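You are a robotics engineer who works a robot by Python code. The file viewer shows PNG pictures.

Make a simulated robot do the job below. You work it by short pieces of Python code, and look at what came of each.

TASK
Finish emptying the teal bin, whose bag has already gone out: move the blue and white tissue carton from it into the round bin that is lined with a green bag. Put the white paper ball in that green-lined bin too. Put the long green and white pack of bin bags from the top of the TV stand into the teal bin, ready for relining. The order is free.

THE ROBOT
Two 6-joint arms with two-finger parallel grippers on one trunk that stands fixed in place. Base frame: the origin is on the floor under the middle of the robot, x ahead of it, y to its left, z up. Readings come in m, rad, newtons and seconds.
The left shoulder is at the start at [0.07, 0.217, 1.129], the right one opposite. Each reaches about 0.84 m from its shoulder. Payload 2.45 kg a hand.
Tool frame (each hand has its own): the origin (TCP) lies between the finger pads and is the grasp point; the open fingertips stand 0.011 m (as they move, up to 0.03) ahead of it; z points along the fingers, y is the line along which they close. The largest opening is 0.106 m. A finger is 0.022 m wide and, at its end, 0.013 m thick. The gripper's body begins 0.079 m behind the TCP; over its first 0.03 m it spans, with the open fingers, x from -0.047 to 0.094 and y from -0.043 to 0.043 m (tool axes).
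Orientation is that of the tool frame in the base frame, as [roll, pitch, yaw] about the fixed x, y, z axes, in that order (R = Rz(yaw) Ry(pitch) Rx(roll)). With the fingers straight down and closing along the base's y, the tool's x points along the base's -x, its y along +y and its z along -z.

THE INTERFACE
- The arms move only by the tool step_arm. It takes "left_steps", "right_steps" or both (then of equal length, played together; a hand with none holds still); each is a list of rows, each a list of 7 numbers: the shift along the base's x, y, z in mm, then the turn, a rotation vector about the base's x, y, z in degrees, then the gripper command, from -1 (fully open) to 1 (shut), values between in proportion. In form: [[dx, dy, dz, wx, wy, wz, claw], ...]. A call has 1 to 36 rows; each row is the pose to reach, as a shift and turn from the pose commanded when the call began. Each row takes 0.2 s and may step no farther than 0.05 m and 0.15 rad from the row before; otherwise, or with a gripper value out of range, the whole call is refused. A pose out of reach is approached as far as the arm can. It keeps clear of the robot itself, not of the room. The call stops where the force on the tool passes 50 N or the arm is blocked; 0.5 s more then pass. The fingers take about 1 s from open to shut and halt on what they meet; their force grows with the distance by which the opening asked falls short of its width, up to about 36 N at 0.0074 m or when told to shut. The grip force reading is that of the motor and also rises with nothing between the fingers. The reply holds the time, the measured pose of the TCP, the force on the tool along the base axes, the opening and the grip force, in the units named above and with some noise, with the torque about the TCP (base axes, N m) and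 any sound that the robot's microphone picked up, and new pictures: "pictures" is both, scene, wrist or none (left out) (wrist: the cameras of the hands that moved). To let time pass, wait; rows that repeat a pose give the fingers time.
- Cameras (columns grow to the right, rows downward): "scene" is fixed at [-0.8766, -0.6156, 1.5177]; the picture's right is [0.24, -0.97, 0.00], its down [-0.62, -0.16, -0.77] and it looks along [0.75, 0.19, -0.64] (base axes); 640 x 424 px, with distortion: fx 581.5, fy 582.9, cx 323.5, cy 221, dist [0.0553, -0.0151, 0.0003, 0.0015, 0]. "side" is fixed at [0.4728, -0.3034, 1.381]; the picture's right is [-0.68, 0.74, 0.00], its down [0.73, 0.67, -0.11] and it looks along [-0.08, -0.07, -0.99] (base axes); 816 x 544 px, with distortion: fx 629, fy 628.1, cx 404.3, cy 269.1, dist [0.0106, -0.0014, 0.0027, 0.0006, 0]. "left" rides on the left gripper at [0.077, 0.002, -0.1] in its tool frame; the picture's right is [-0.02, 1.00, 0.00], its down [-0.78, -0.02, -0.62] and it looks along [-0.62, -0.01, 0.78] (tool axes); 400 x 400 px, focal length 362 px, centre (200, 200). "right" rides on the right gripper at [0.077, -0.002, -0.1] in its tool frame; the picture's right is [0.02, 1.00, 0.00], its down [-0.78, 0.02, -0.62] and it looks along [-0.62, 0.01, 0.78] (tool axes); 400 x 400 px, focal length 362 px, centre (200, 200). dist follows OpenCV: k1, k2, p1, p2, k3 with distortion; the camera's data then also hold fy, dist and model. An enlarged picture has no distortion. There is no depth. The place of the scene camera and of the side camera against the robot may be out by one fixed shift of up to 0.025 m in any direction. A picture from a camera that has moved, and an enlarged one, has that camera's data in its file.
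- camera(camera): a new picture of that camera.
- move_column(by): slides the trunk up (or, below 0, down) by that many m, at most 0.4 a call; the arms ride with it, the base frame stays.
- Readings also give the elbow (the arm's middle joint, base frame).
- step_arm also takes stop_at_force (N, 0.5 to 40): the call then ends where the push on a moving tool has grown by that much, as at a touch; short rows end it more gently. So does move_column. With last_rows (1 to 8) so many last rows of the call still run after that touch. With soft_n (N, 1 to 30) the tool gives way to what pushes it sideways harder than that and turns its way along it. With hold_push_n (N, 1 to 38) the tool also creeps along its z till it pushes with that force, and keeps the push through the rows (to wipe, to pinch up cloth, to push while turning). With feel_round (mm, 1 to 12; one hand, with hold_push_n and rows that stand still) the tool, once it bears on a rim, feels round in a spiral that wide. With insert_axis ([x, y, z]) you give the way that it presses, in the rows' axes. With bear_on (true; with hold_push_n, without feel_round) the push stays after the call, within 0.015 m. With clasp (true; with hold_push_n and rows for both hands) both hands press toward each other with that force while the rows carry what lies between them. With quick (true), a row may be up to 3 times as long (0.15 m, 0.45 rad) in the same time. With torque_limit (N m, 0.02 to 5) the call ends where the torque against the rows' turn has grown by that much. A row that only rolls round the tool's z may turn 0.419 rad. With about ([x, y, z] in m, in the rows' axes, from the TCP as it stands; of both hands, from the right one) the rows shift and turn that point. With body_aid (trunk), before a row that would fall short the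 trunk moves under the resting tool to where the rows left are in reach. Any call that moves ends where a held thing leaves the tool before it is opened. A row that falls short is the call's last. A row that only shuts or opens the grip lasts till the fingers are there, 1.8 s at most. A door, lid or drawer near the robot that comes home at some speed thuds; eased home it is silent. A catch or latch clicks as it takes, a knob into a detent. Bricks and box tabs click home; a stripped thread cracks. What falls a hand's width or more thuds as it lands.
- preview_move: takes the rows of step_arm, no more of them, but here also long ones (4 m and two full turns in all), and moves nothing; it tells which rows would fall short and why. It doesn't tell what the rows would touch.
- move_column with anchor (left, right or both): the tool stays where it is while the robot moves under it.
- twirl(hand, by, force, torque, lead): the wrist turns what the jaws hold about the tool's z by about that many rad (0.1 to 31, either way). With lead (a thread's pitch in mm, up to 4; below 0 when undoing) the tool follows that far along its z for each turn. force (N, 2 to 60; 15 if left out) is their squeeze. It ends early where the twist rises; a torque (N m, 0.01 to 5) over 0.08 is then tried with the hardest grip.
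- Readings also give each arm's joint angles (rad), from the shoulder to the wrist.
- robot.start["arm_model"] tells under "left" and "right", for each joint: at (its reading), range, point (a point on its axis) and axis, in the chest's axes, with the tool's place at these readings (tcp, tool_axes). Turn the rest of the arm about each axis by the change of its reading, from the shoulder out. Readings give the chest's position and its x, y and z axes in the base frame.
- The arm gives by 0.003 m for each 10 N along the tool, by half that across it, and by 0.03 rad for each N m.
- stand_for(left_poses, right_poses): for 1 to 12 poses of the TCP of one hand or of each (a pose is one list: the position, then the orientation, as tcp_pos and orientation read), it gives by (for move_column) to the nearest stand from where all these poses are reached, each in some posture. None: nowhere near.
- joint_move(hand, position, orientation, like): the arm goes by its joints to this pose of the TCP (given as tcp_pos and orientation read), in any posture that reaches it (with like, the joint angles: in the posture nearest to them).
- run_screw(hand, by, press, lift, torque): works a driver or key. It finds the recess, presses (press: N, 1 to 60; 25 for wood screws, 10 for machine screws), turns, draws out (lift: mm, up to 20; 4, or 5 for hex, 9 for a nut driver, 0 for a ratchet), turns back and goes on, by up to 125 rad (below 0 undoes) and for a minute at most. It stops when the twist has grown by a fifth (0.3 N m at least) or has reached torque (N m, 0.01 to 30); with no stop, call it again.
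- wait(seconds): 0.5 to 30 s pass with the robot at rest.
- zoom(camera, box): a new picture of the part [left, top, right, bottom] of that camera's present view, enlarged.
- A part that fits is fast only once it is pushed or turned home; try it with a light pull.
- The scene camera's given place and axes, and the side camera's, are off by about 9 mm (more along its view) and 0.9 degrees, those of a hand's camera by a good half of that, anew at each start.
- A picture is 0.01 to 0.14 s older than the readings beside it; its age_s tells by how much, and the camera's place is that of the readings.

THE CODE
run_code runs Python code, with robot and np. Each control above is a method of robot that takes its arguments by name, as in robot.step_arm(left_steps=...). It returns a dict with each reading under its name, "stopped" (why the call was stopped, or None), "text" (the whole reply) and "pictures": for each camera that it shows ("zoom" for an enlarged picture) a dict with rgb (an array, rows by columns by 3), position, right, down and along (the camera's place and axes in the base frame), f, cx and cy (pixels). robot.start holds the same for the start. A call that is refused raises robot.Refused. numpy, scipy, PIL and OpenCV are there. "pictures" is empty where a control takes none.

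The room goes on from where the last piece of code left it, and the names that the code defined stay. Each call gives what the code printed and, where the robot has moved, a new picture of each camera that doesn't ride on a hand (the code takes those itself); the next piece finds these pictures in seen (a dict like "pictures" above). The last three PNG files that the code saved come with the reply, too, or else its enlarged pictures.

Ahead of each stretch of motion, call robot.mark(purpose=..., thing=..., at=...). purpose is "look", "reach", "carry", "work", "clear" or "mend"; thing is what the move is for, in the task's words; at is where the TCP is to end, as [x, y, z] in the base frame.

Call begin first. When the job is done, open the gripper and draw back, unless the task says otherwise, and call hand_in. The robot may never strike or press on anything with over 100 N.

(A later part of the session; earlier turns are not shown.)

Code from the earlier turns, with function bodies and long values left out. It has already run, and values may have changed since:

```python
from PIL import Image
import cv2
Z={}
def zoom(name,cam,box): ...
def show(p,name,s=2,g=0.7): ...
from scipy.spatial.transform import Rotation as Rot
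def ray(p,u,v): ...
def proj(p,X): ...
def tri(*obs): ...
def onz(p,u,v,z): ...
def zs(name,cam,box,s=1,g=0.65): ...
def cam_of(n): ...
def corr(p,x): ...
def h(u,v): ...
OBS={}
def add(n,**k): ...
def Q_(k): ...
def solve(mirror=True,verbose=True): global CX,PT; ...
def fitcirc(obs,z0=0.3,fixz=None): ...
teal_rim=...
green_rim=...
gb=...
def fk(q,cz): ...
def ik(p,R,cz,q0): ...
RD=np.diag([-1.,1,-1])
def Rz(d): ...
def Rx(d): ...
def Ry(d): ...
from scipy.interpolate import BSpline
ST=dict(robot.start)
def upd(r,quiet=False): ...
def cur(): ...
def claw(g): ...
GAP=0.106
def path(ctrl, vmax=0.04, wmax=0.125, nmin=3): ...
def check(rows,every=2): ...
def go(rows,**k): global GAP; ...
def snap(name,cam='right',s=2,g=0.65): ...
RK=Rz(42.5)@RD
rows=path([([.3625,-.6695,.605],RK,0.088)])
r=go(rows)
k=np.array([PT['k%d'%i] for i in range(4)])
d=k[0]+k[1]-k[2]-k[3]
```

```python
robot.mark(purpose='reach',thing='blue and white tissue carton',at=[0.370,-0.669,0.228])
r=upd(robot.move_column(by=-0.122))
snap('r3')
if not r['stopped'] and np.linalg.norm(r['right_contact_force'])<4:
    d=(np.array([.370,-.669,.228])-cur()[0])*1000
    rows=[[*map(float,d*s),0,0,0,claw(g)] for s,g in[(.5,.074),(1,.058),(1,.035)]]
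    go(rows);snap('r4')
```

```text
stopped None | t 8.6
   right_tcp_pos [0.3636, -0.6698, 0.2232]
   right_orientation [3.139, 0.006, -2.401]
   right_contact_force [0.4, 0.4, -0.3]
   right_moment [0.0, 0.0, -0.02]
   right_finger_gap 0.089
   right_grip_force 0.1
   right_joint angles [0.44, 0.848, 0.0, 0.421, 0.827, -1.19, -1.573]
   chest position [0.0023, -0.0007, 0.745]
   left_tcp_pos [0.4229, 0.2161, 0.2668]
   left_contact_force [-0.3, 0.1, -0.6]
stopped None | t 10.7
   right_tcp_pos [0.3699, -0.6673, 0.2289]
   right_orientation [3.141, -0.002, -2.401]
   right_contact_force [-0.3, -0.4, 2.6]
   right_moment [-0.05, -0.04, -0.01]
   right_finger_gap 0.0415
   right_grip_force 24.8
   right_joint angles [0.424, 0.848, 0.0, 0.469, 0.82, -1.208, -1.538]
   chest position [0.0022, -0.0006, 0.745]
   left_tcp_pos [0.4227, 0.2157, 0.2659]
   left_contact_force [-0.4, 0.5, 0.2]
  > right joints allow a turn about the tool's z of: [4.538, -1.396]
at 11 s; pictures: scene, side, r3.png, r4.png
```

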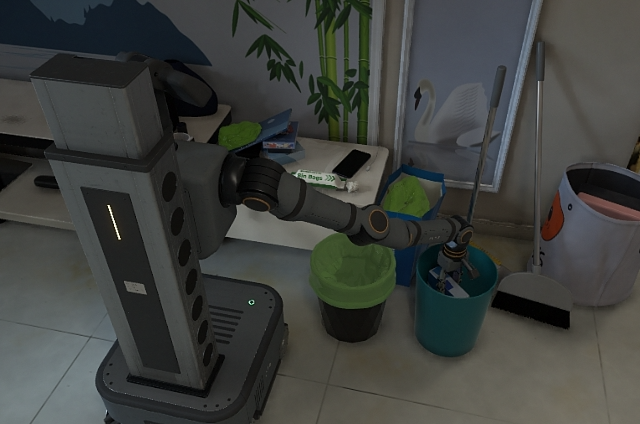

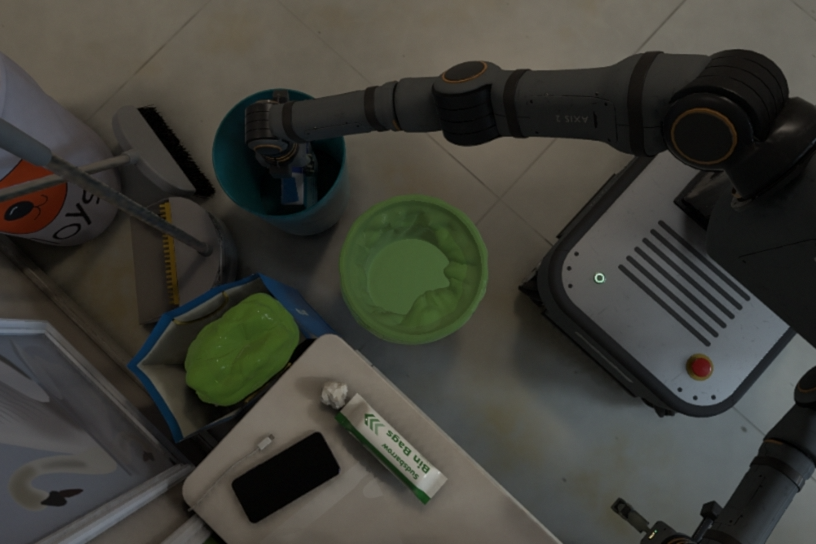

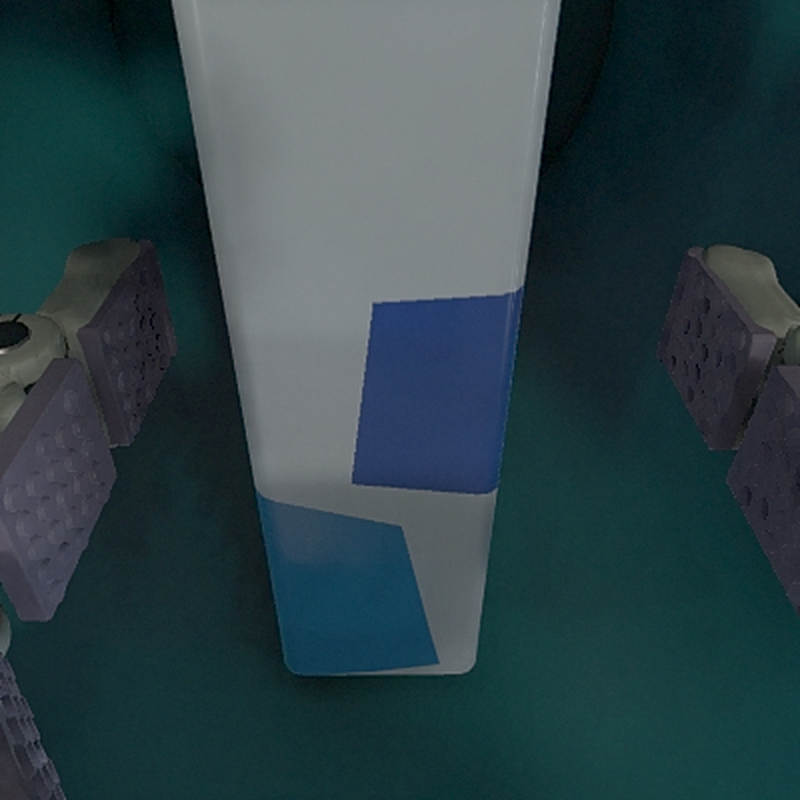

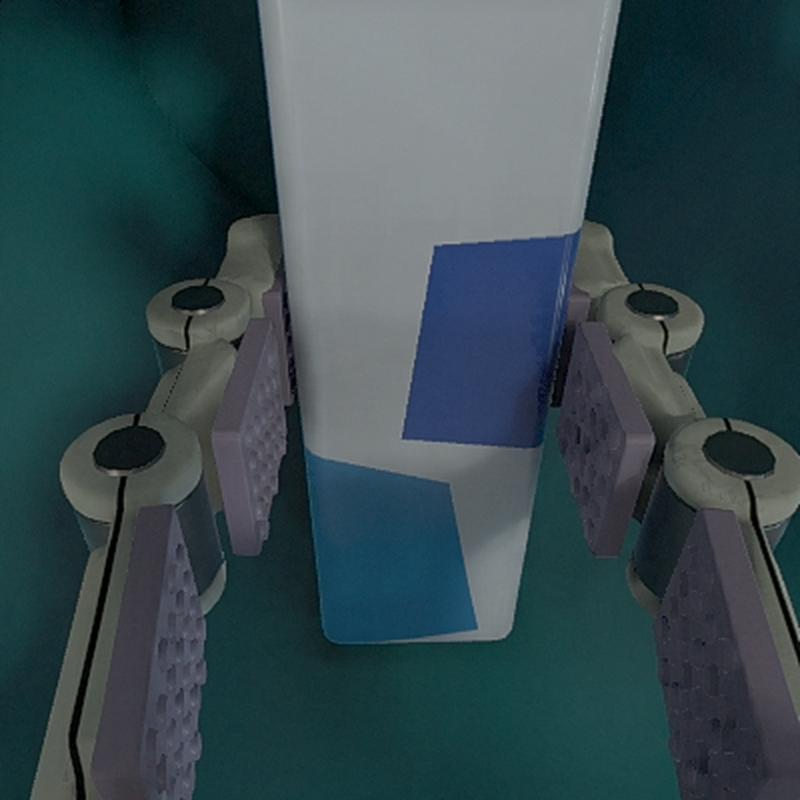

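```python
print('rim',fitcirc(green_rim));print('bottom',fitcirc(gb,0.02));print('outer',fitcirc({'c_base':[h(988,378),h(1045,416),h(1118,428),h(1190,415),h(1244,378)]},0,0))
GC=np.array([0.363,-0.388]);GY=5
robot.mark(purpose='carry',thing='blue and white tissue carton',at=[*map(float,GC),0.235])
r=upd(robot.move_column(by=0.32))
snap('r5');zs('c_5','scene',[380,150,530,300],1)
im=(255*(Z['s_green']['rgb']/255.)**.65).astype(np.uint8).copy()
for z,col in[(0.012,(255,0,0)),(0.18,(0,0,255))]:
    c=np.array([[.072,.021,0],[.072,-.021,0],[-.072,-.021,0],[-.072,.021,0]])@Rz(GY).T+[*GC,z]
    cv2.polylines(im,[proj(Q_('s_green'),c).astype(np.int32)],True,col,1)
Image.fromarray(im).save('plan.png')
```

```text
rim (array([ 0.3552, -0.372 ,  0.2793,  0.1289]), np.float64(0.008930821374410869))
bottom (array([ 0.3624, -0.3752,  0.0145,  0.0889]), np.float64(0.00328583944884403))
outer (array([ 0.3594, -0.3698,  0.    ,  0.1026]), np.float64(0.0005106055377937513))
stopped None | t 15.1
   right_tcp_pos [0.3686, -0.6681, 0.5482]
   right_orientation [3.141, -0.002, -2.401]
   right_contact_force [-0.1, -0.4, -0.9]
   right_moment [0.01, 0.0, 0.01]
   right_finger_gap 0.0415
   right_grip_force 21.9
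   right_joint angles [0.424, 0.848, 0.0, 0.464, 0.82, -1.206, -1.541]
   chest position [0.0027, -0.0015, 1.0661]
   left_tcp_pos [0.423, 0.2163, 0.585]
   left_contact_force [0.4, -0.3, 0.3]
at 15 s; pictures: scene, side, r5.png, c_5.png, plan.png
```

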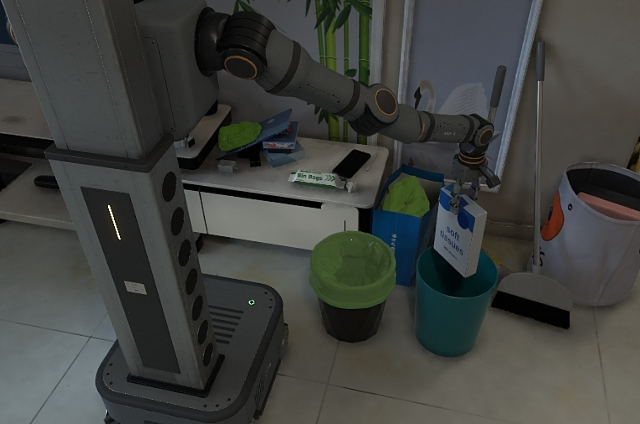

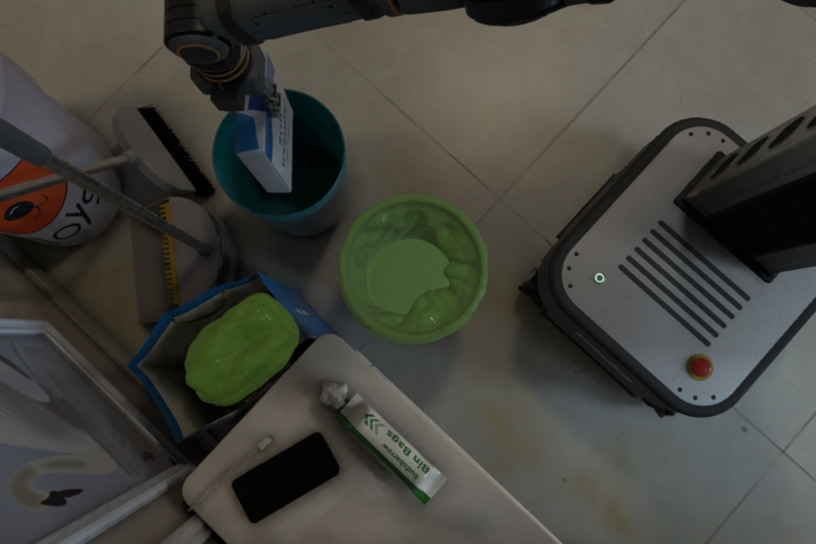

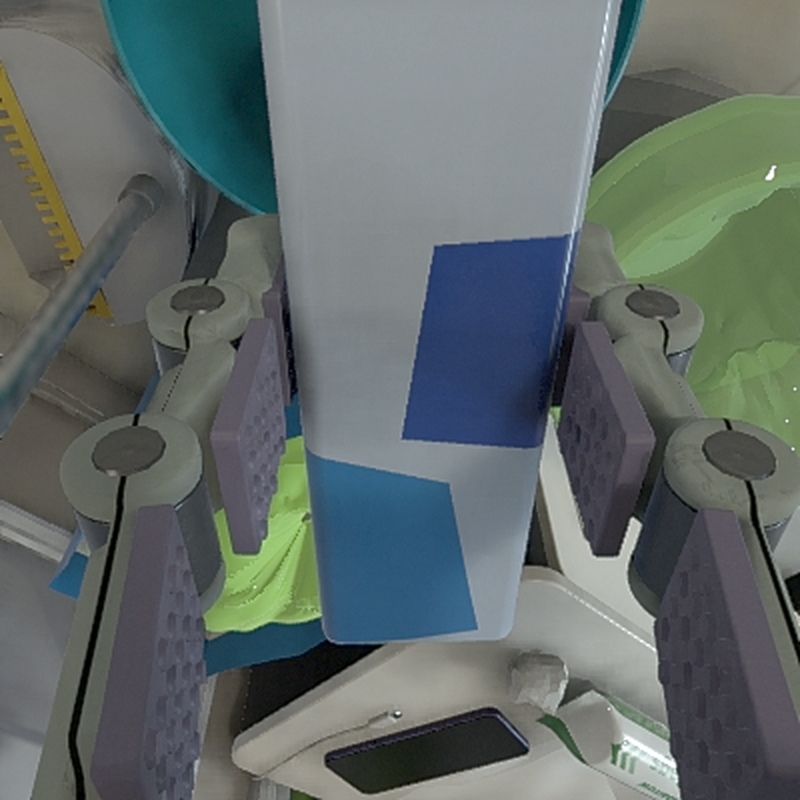

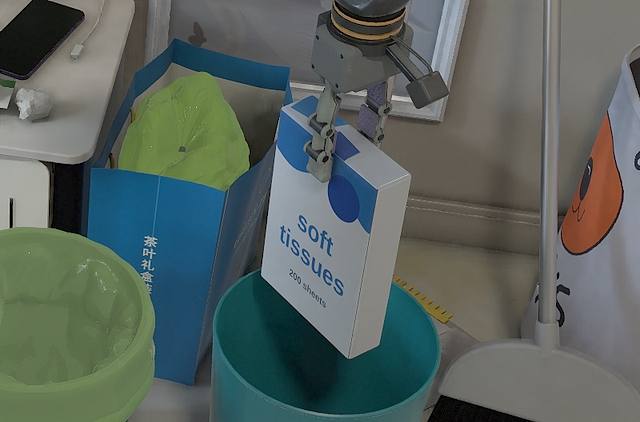

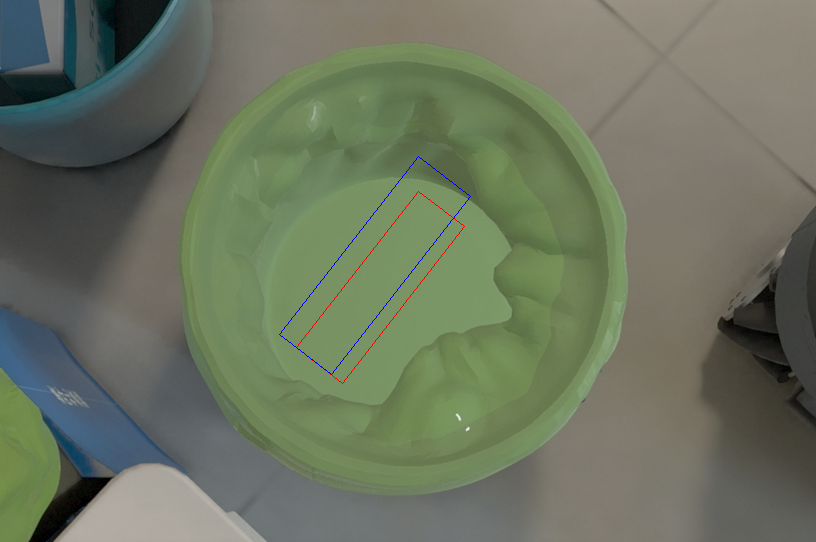

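```python
def cartonpts():
    p,R=cur()
    return np.array([p+R@[a,b,c] for c in(-.006,.224) for a,b in[(.072,.021),(.072,-.021),(-.072,-.021),(-.072,.021)]])
pp=proj(Q_('c_5'),cartonpts());print(pp)
RG_=Rz(GY)@RD
rows=path([([.365,-.50,.548],Rz(20)@RD,.035),([*GC,.548],RG_,.035),([*GC,.49],RG_,.035)],vmax=0.035)
check(rows)
if np.linalg.norm(pp[4]-[350,358])<14:
    go(rows)
    zs('c_6','scene',[290,150,430,330],2);zs('s_6','side',[330,180,500,360],1);snap('r6')
    print(proj(Q_('c_6'),cartonpts())*2);print(proj(Q_('s_6'),cartonpts()))
```

```text
[[379.4177 187.403 ]
 [415.3841 173.1437]
 [317.8126  92.4182]
 [283.1443 105.0578]
 [344.7707 364.0905]
 [377.8462 349.528 ]
 [290.5563 265.7868]
 [258.5941 278.8242]]
0 [ 0.368 -0.655  0.548] [ 0.33  0.85  0.    0.59  0.86 -1.23 -1.43] err 0.000 elb [ 0.16 -0.44  0.89]
2 [ 0.367 -0.598  0.548] [ 0.03  0.89  0.    1.02  0.95 -1.26 -1.01] err 0.000 elb [ 0.1  -0.45  0.88]
4 [ 0.366 -0.534  0.548] [-0.13  0.88  0.    1.31  0.93 -1.28 -0.64] err 0.000 elb [ 0.07 -0.45  0.88]
6 [ 0.364 -0.47   0.548] [-0.2   0.82  0.    1.51  0.83 -1.33 -0.32] err 0.000 elb [ 0.06 -0.43  0.86]
8 [ 0.363 -0.408  0.539] [-0.22  0.67  0.    1.63  0.66 -1.4  -0.1 ] err 0.000 elb [ 0.05 -0.4   0.83]
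10 [ 0.363 -0.388  0.499] [-0.18  0.53  0.    1.53  0.53 -1.36 -0.11] err 0.000 elb [ 0.05 -0.37  0.81]
11 [ 0.363 -0.388  0.49 ] [-0.17  0.51  0.    1.5   0.52 -1.34 -0.12] err 0.000 elb [ 0.06 -0.36  0.81]
12 every row is in reach
stopped None | t 18.8
   right_tcp_pos [0.3638, -0.3871, 0.4901]
   right_orientation [3.141, -0.003, -3.05]
   right_contact_force [-0.2, -0.1, -1.1]
   right_moment [-0.01, -0.01, -0.01]
   right_finger_gap 0.0415
   right_grip_force 21.5
   right_joint angles [-0.171, 0.51, 0.0, 1.51, 0.517, -1.347, -0.122]
   chest position [0.0014, -0.0016, 1.0674]
   left_tcp_pos [0.423, 0.2161, 0.5847]
   left_contact_force [0.4, -0.5, 0.8]
  > right joints allow a turn about the tool's z of: [2.967, -2.793]
[[590.9567 319.3955]
 [662.8731 325.7686]
 [686.6505 178.2973]
 [619.2469 172.8002]
 [586.0896 597.4898]
 [651.8718 604.1888]
 [674.393  452.1325]
 [612.4068 446.2722]]
[[490.1533 111.1197]
 [419.2881  57.7715]
 [232.0146 299.1585]
 [302.8873 353.8401]
 [475.782  178.0899]
 [419.4233 135.4501]
 [270.6641 327.766 ]
 [327.028  371.25  ]]
at 19 s; pictures: scene, side, c_6.png, s_6.png, r6.png
```

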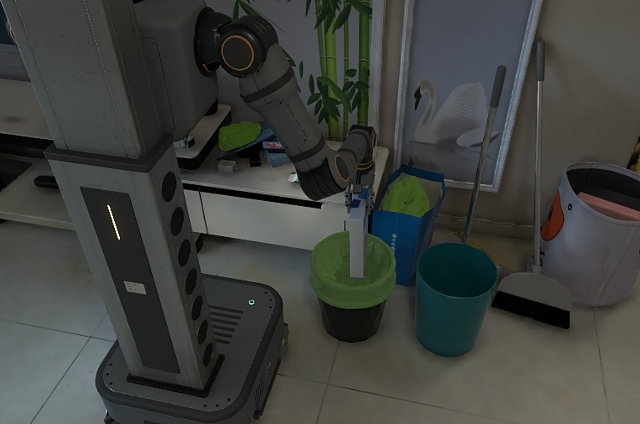

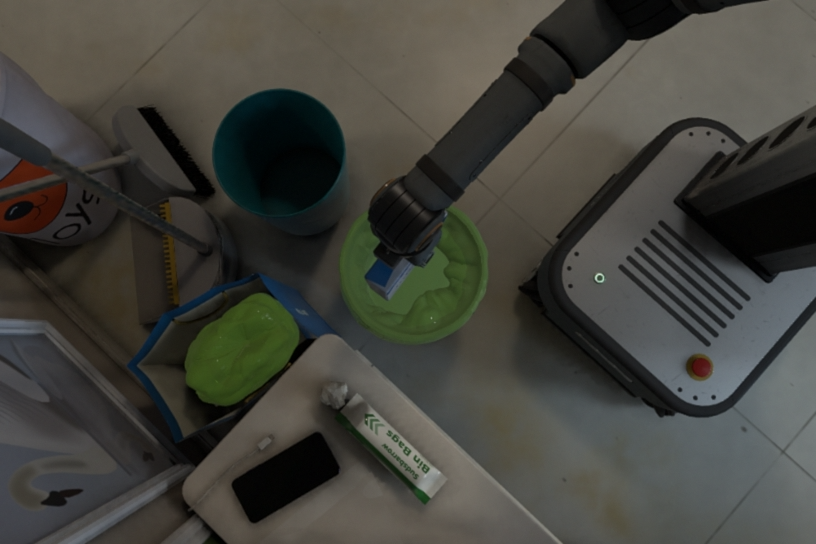

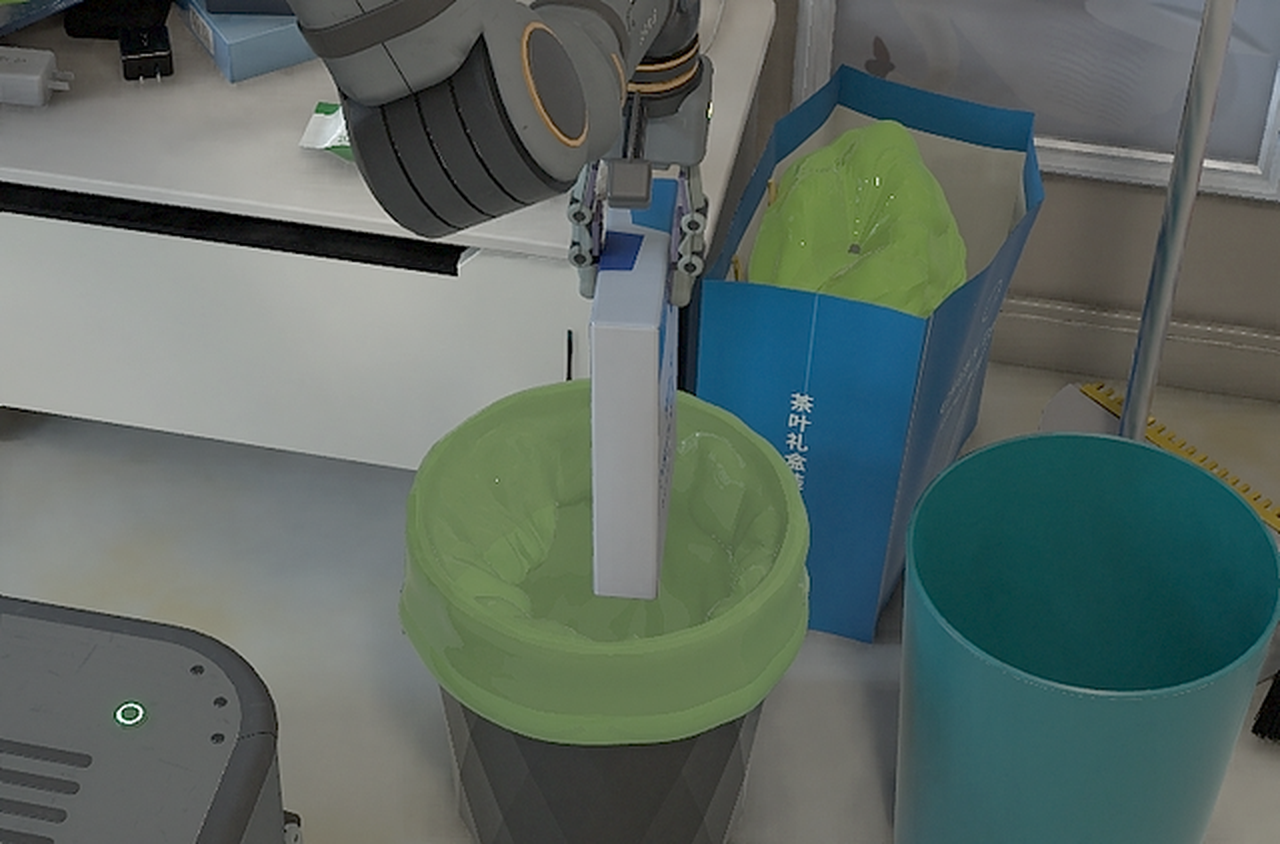

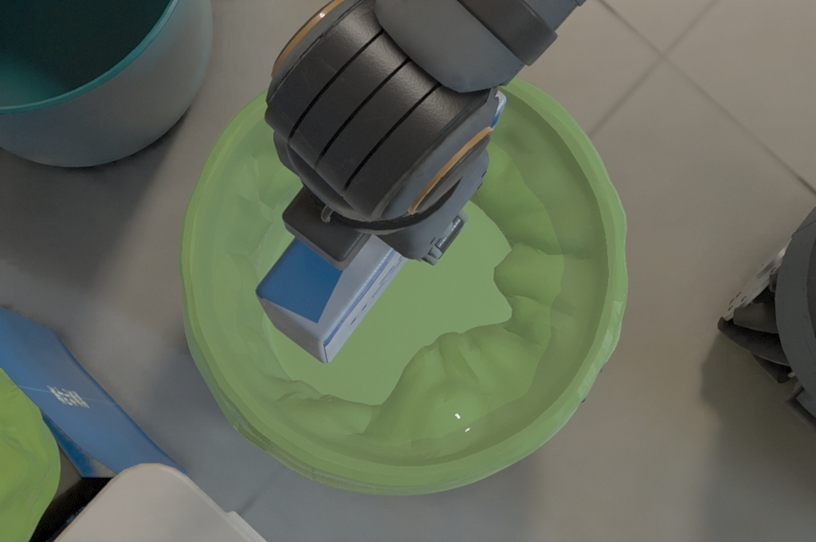

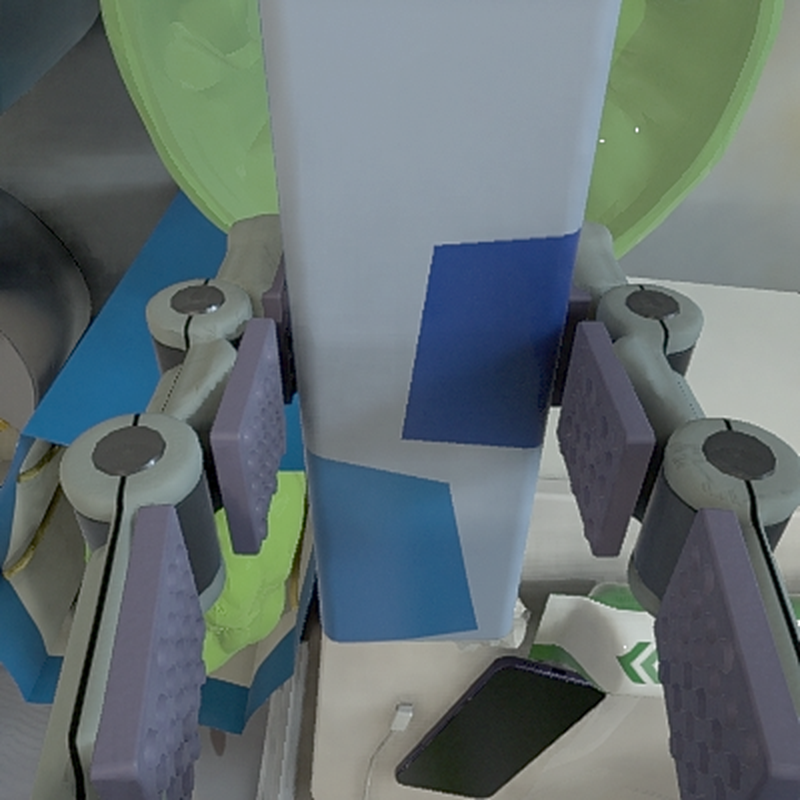

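```python
r=upd(robot.move_column(by=-0.222))
if not r['stopped'] and np.linalg.norm(r['right_contact_force'])<3:
    rows=[[0,min(4.,i*1.0),-4.5*i,0,0,0,claw(.035)] for i in range(1,11)]
    go(rows,stop_at_force=2.5)
zs('c_7','scene',[290,180,430,350],1);zs('s_7','side',[330,180,500,360],1);snap('r7')
```

```text
stopped None | t 22.2
   right_tcp_pos [0.3639, -0.3864, 0.2699]
   right_orientation [3.137, 0.005, -3.059]
   right_contact_force [-0.1, 0.0, -0.5]
   right_moment [0.02, -0.03, -0.01]
   right_finger_gap 0.0415
   right_grip_force 21.7
   right_joint angles [-0.178, 0.515, 0.0, 1.518, 0.524, -1.34, -0.112]
   chest position [0.0013, -0.0007, 0.8438]
   left_tcp_pos [0.4226, 0.2174, 0.3646]
   left_contact_force [0.0, 0.1, -0.9]
stopped stopped in row 10 (right hand): the force on the tool changed by as much as was asked; the commanded pose now lies on the row's line, as far along as the tool got | t 24.9
   right_tcp_pos [0.3642, -0.381, 0.2291]
   right_orientation [3.138, 0.006, -3.058]
   right_contact_force [-0.4, 0.2, 0.9]
   right_moment [0.01, -0.01, 0.01]
   right_finger_gap 0.0415
   right_grip_force 21.6
   right_joint angles [-0.122, 0.431, 0.0, 1.356, 0.457, -1.246, -0.18]
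   chest position [0.0013, -0.0006, 0.8437]
   left_tcp_pos [0.4227, 0.2176, 0.3642]
   left_contact_force [1.1, 0.6, 1.0]
  > right joints allow a turn about the tool's z of: [3.142, -2.793]
  > stopped in row 10 (right hand): the force on the tool changed by as much as was asked; the commanded pose now lies on the row's line, as far along as the tool got
at 25 s; pictures: scene, side, c_7.png, s_7.png, r7.png
```

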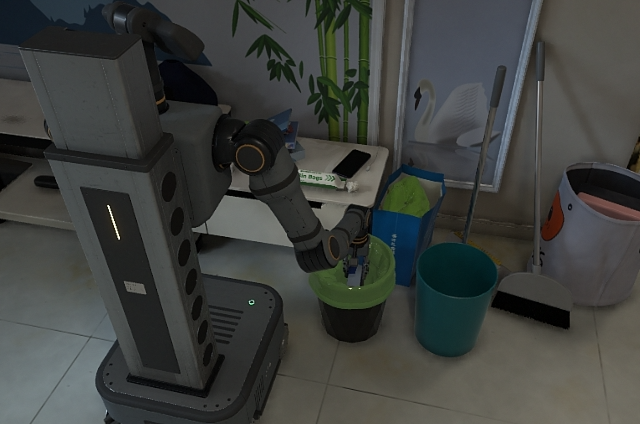

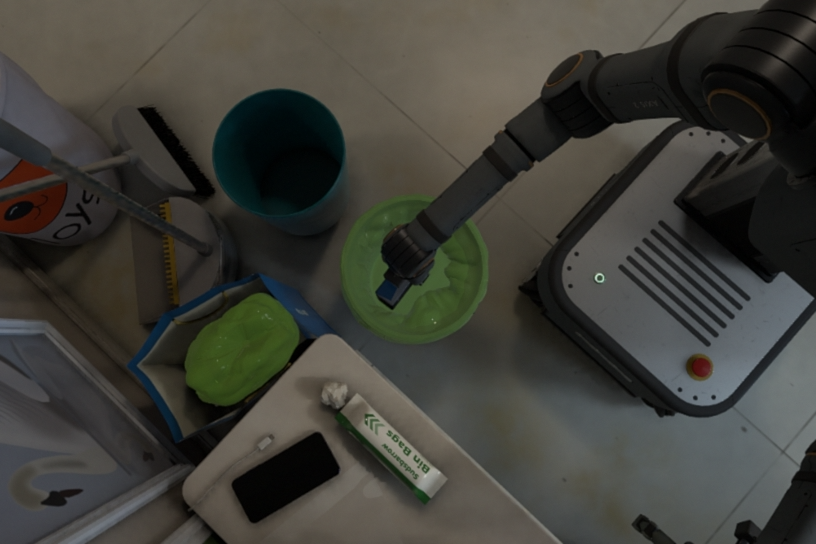

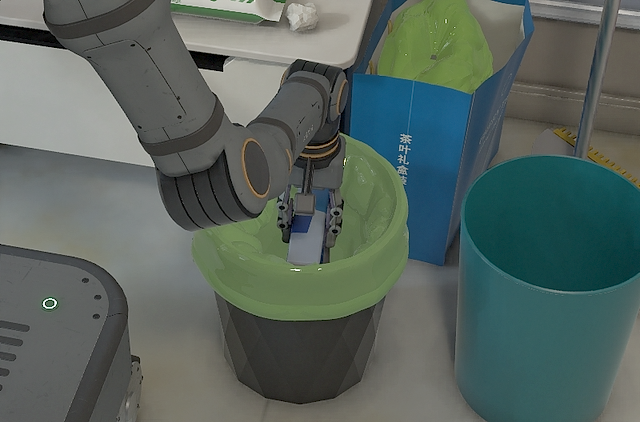

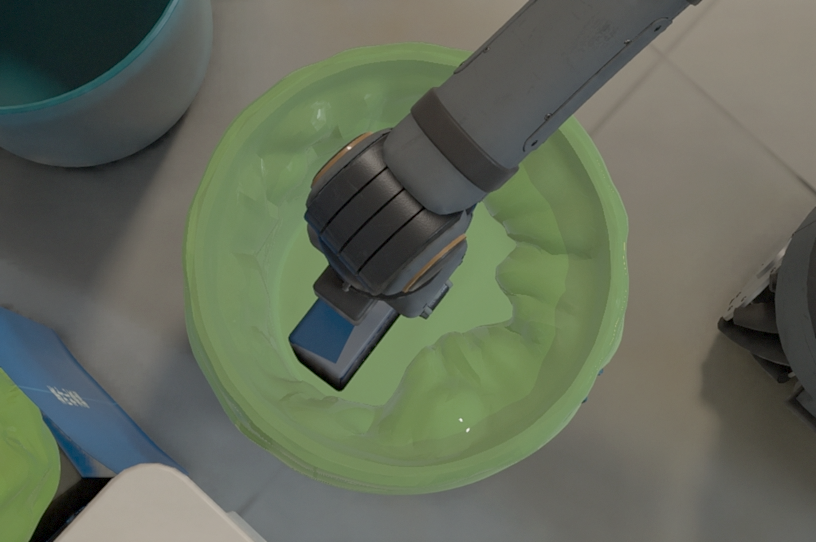

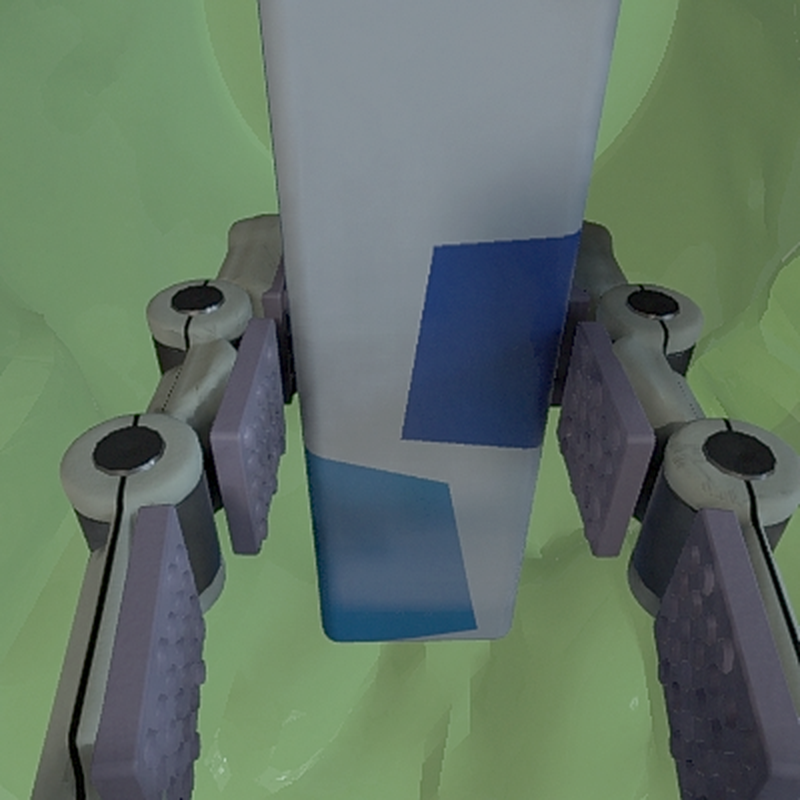

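```python
p,R=cur()
robot.mark(purpose='clear',thing='blue and white tissue carton',at=[float(p[0]),float(p[1]),0.29])
r=go([[0,0,0,0,0,0,claw(.074)],[0,0,12,0,0,0,claw(.074)],[0,0,36,0,0,0,claw(.074)],[0,0,61,0,0,0,claw(.074)]])
snap('r8')
RB=Rz(90)@RD
rows=path([([.385,-.375,.45],Rz(35)@RD,.074),([.592,-.322,.47],RB,.074),([.592,-.322,.44],RB,.074)])
check(rows)
if not r['stopped'] and 'every row' in robot.preview_move(right_steps=rows)['text']:
    robot.mark(purpose='reach',thing='white paper ball',at=[.592,-.322,.39])
    go(rows)
    snap('r9');zs('c_9','scene',[300,130,400,210],2)
```

```text
stopped None | t 26.9
   right_tcp_pos [0.3642, -0.3808, 0.2904]
   right_orientation [3.139, 0.001, -3.057]
   right_contact_force [0.3, 0.6, -0.2]
   right_moment [0.01, -0.03, 0.02]
   right_finger_gap 0.0738
   right_grip_force 0.0
   right_joint angles [-0.199, 0.545, 0.0, 1.6, 0.543, -1.391, -0.07]
   chest position [0.0013, -0.0007, 0.8437]
   left_tcp_pos [0.4227, 0.2176, 0.3642]
   left_contact_force [-0.2, -1.3, 0.3]
  > right joints allow a turn about the tool's z of: [2.967, -2.793]
0 [ 0.366 -0.38   0.304] [-0.2   0.56  0.    1.63  0.56 -1.43 -0.1 ] err 0.000 elb [ 0.05 -0.38  0.59]
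2 [ 0.379 -0.377  0.36 ] [-0.18  0.65  0.    1.77  0.64 -1.55 -0.22] err 0.000 elb [ 0.06 -0.4   0.61]
4 [ 0.403 -0.371  0.408] [-0.08  0.67  0.    1.82  0.68 -1.69 -0.42] err 0.000 elb [ 0.08 -0.4   0.61]
6 [ 0.435 -0.362  0.441] [ 0.07  0.6   0.    1.79  0.62 -1.82 -0.68] err 0.000 elb [ 0.12 -0.39  0.6 ]
8 [ 0.478 -0.351  0.458] [ 0.25  0.47  0.    1.66  0.48 -1.9  -0.99] err 0.000 elb [ 0.16 -0.35  0.59]
10 [ 0.528 -0.339  0.462] [ 0.43  0.34  0.    1.46  0.33 -1.9  -1.31] err 0.000 elb [ 0.21 -0.32  0.6 ]
12 [ 0.574 -0.327  0.458] [ 0.6   0.25  0.    1.21  0.22 -1.82 -1.58] err 0.000 elb [ 0.26 -0.29  0.62]
14 [ 0.592 -0.322  0.44 ] [ 0.66  0.22  0.    1.06  0.18 -1.73 -1.68] err 0.000 elb [ 0.27 -0.28  0.63]
15 every row is in reach
stopped None | t 30.4
   right_tcp_pos [0.5918, -0.3232, 0.4392]
   right_orientation [3.141, 0.0, -1.567]
   right_contact_force [1.0, 1.0, -0.4]
   right_moment [-0.02, -0.07, -0.01]
   right_finger_gap 0.0738
   right_grip_force 0.1
   right_joint angles [0.653, 0.223, 0.0, 1.08, 0.18, -1.74, -1.681]
   chest position [0.0026, 0.0003, 0.8455]
   left_tcp_pos [0.4226, 0.2177, 0.3641]
   left_contact_force [-0.8, 0.4, 0.0]
  > right joints allow a turn about the tool's z of: [4.538, -1.222]
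at 30 s; pictures: scene, side, r8.png, r9.png, c_9.png
```

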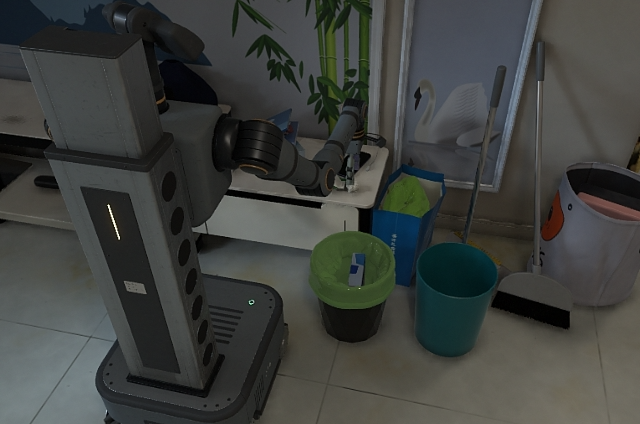

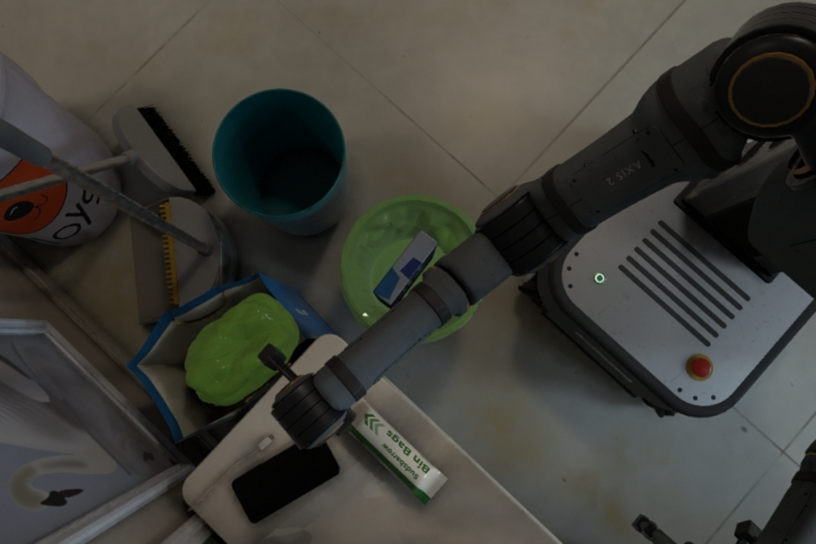

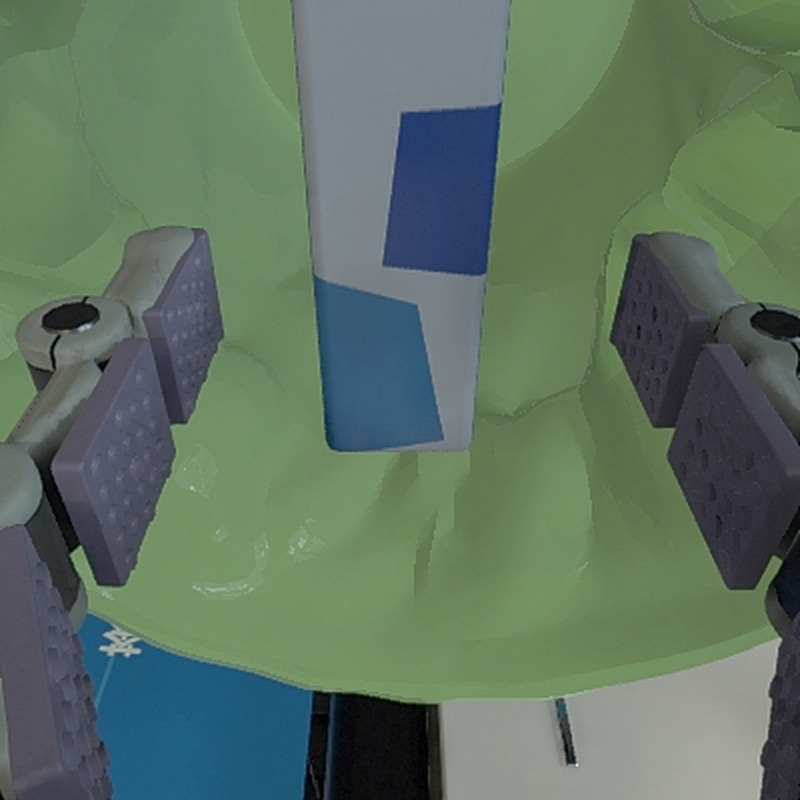

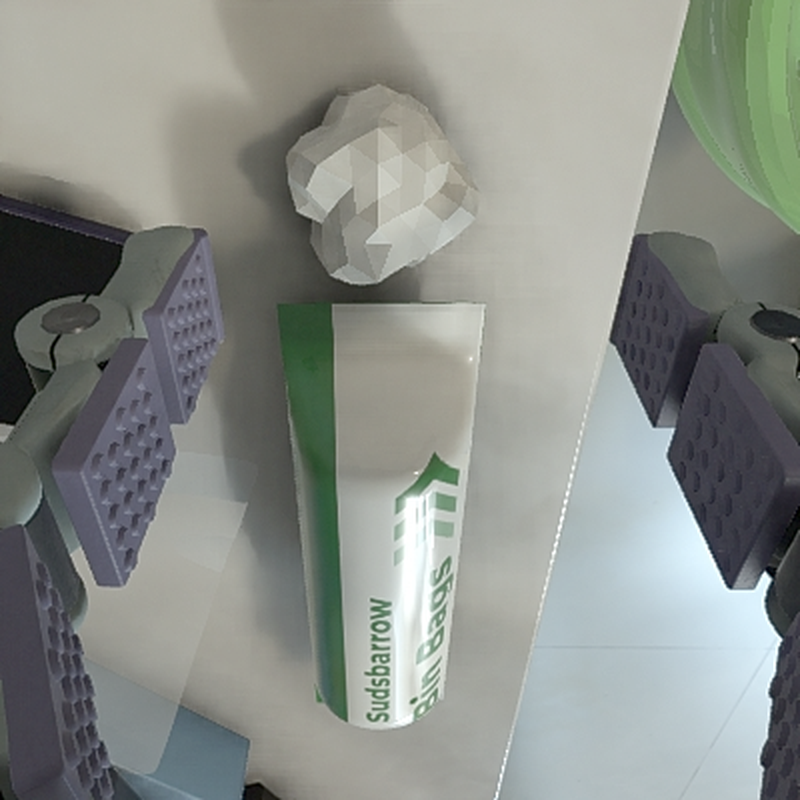

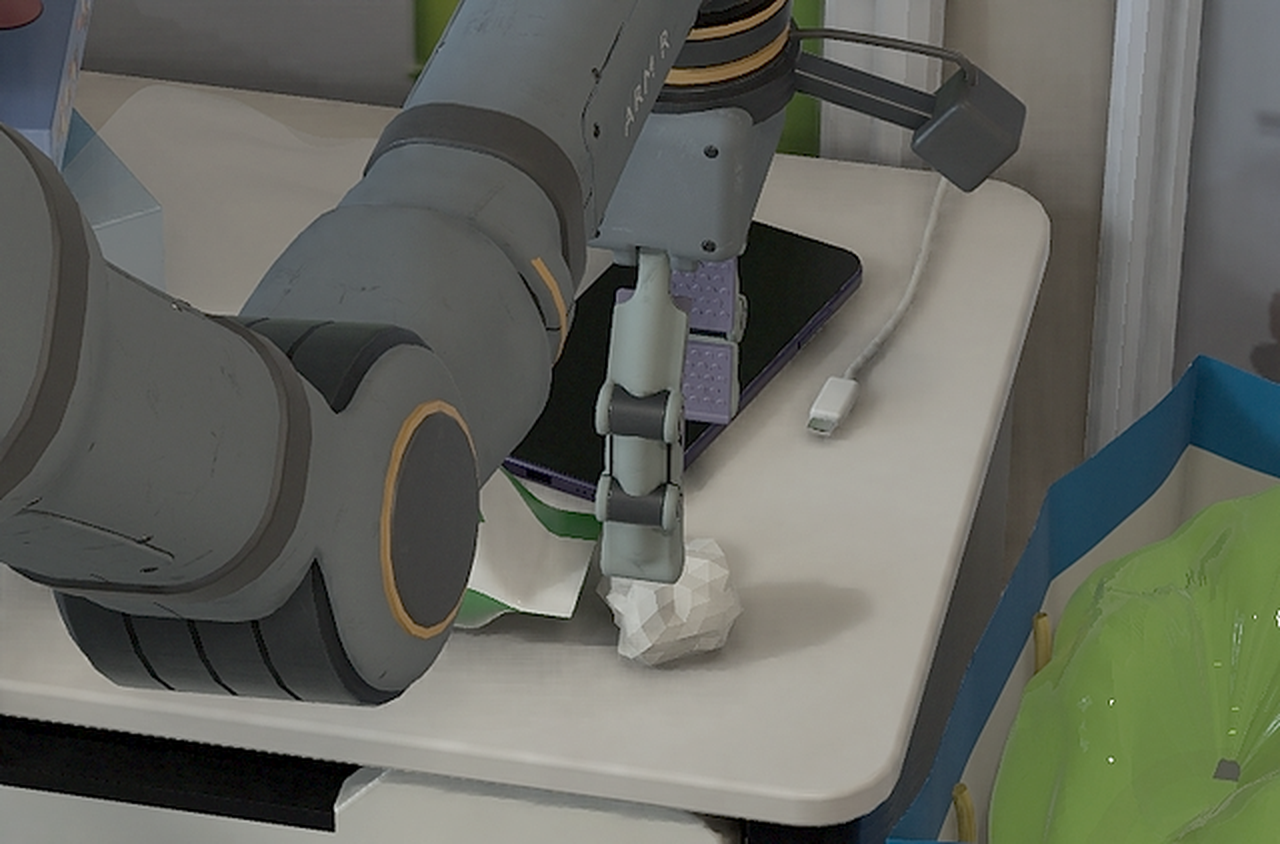

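```python
add('ball',r9=h(382,184),r5=h(538,680));add('p0',r9=h(485,303),r6=h(549,595),r5=h(590,690));add('p1',r9=h(277,304),r6=h(531,645),r5=h(537,722))
add('p3',r9=h(315,701));add('usb',r6=h(405,706),r5=h(399,713))
add('k0',r3=h(476,674));add('k1',r3=h(286,675));add('pu0',r3=h(373,303));add('pu1',r3=h(353,483))
solve(False)
for n in['ball','p0','p1','usb']:
    print(n,'hand only',tri(*[(Q_(k),*v) for k,v in OBS[n].items() if k[0]=='r']))
print('phone corner',onz(Q_('s_pack'),272,375,.362),onz(Q_('s_pack'),200,246,.362))
print('edge',onz(Q_('r9'),*h(672,70),.352),onz(Q_('r9'),*h(498,795),.352))
p,R=cur()
# finger tip reach at this gap
for uv in [h(205,229),h(224,338),h(637,235),h(611,341)]:
    o,d=ray(Q_('r9'),*uv);o=R.T@(o-p);d=R.T@d;s=(np.sign(d[1])*.0369-o[1])/d[1];print(o+s*d)
```

```text
cost 129.02426817630396 254 shift [-0.0287  0.0041  0.004 ]
[('tilec_base', -2.2), ('p0s_pack', -2.7), ('p1s_pack', 2.1), ('p1c_pack', 2.5), ('p1r1', -1.8), ('p1r6', 5.5), ('p1r5', -3.0), ('sh', -2.4), ('j1', 3.0), ('j1', 2.7), ('j2', 3.3), ('j2', 2.9), ('t_pm', -2.7), ('t_pm', 3.2), ('t_pp', 3.7)]
scene [-0.0077  0.0133 -0.0332] [-0.7839 -0.5215  1.049 ]
side [ 0.0322 -0.022   0.0024] [-0.7768 -0.9287  0.081 ]
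right [-0.001   0.0029  0.0114] [-0.2422 -0.1557  0.3819]
b0 [ 0.19   -0.1397  0.2454]
b1 [ 0.1673 -0.1625  0.246 ]
b2 [ 0.1389 -0.17    0.2459]
b3 [-0.1698 -0.1615  0.245 ]
b4 [-0.192  -0.1388  0.2447]
b5 [-0.1996 -0.1102  0.2449]
led [ 0.1445 -0.1113  0.2496]
tile [ 0.093  -0.3489 -0.0014]
bagfl [ 0.5431 -0.5416  0.0001]
bag1 [ 0.546  -0.5522  0.3216]
bag2 [ 0.5535 -0.3984  0.3213]
bag3 [ 0.841  -0.4577  0.3172]
bag4 [ 0.8061 -0.6068  0.3181]
k0 [ 0.4087 -0.6049  0.233 ]
k1 [ 0.437  -0.6348  0.2329]
k2 [ 0.3304 -0.7332  0.233 ]
k3 [ 0.3028 -0.7026  0.2366]
pu0 [ 0.3533 -0.6844  0.235 ]
pu1 [ 0.381  -0.6641  0.2349]
p0 [ 0.5719 -0.2934  0.3762]
p1 [ 0.6242 -0.2912  0.3741]
p2 [ 0.573  -0.1004  0.3748]
p3 [ 0.625  -0.0999  0.3766]
usb [ 0.7137 -0.3459  0.3569]
ball [ 0.5983 -0.3197  0.3671]
j1p [ 0.1855 -0.5078  0.6071]
j2p [ 0.186  -0.5087  0.5742]
j1m [ 0.1849 -0.6432  0.6072]
j2m [ 0.1852 -0.6419  0.5741]
t_pm [ 0.1772 -0.5196  0.5529]
t_mm [ 0.179  -0.6285  0.55  ]
t_pp [ 0.1993 -0.5191  0.5526]
t_mp [ 0.2009 -0.6285  0.5502]
ball hand only (array([ 0.5972, -0.3202,  0.3684]), array([0.0007, 0.0009, 0.0011, 0.0014]))
p0 hand only (array([ 0.5718, -0.2942,  0.3767]), array([0.0005, 0.0015, 0.0005, 0.0004, 0.0012]))
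p1 hand only (array([ 0.6237, -0.29  ,  0.374 ]), array([0.0013, 0.0014, 0.0038, 0.0028]))
usb hand only (array([ 0.71  , -0.3474,  0.3587]), array([0.0011, 0.0016, 0.0007, 0.0011]))
phone corner [ 0.6798 -0.2304  0.362 ] [ 0.6597 -0.2954  0.362 ]
edge [ 0.53   -0.3433  0.352 ] [0.5309 0.047  0.352 ]
[ 0.008  -0.0369  0.0239]
[-0.0155 -0.0369  0.0245]
[0.0119 0.0369 0.0158]
[-0.0096  0.0369  0.0162]
at 30 s; pictures: none, as the robot has not moved
```

```python
robot.mark(purpose='reach',thing='white paper ball',at=[.598,-.320,.3855])
rows=path([([.598,-.320,.42],RB,.074),([.598,-.320,.3855],RB,.07)],vmax=0.022)
rows.append(rows[-1][:6]+[claw(.034)])
go(rows)
snap('r10');zs('c_10','scene',[300,130,400,210],2);zs('s_10','side',[330,180,500,360],1)
```

```text
stopped None | t 32.7
   right_tcp_pos [0.5969, -0.3186, 0.3867]
   right_orientation [3.14, 0.002, -1.567]
   right_contact_force [0.6, -0.4, 0.1]
   right_moment [0.0, 0.0, 0.02]
   right_finger_gap 0.0364
   right_grip_force 7.2
   right_joint angles [0.682, 0.195, 0.0, 0.873, 0.152, -1.562, -1.698]
   chest position [0.0026, 0.0004, 0.8455]
   left_tcp_pos [0.4227, 0.2177, 0.3641]
   left_contact_force [-1.7, -0.3, -0.5]
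  > right joints allow a turn about the tool's z of: [4.712, -1.222]
at 33 s; pictures: scene, side, r10.png, c_10.png, s_10.png
```

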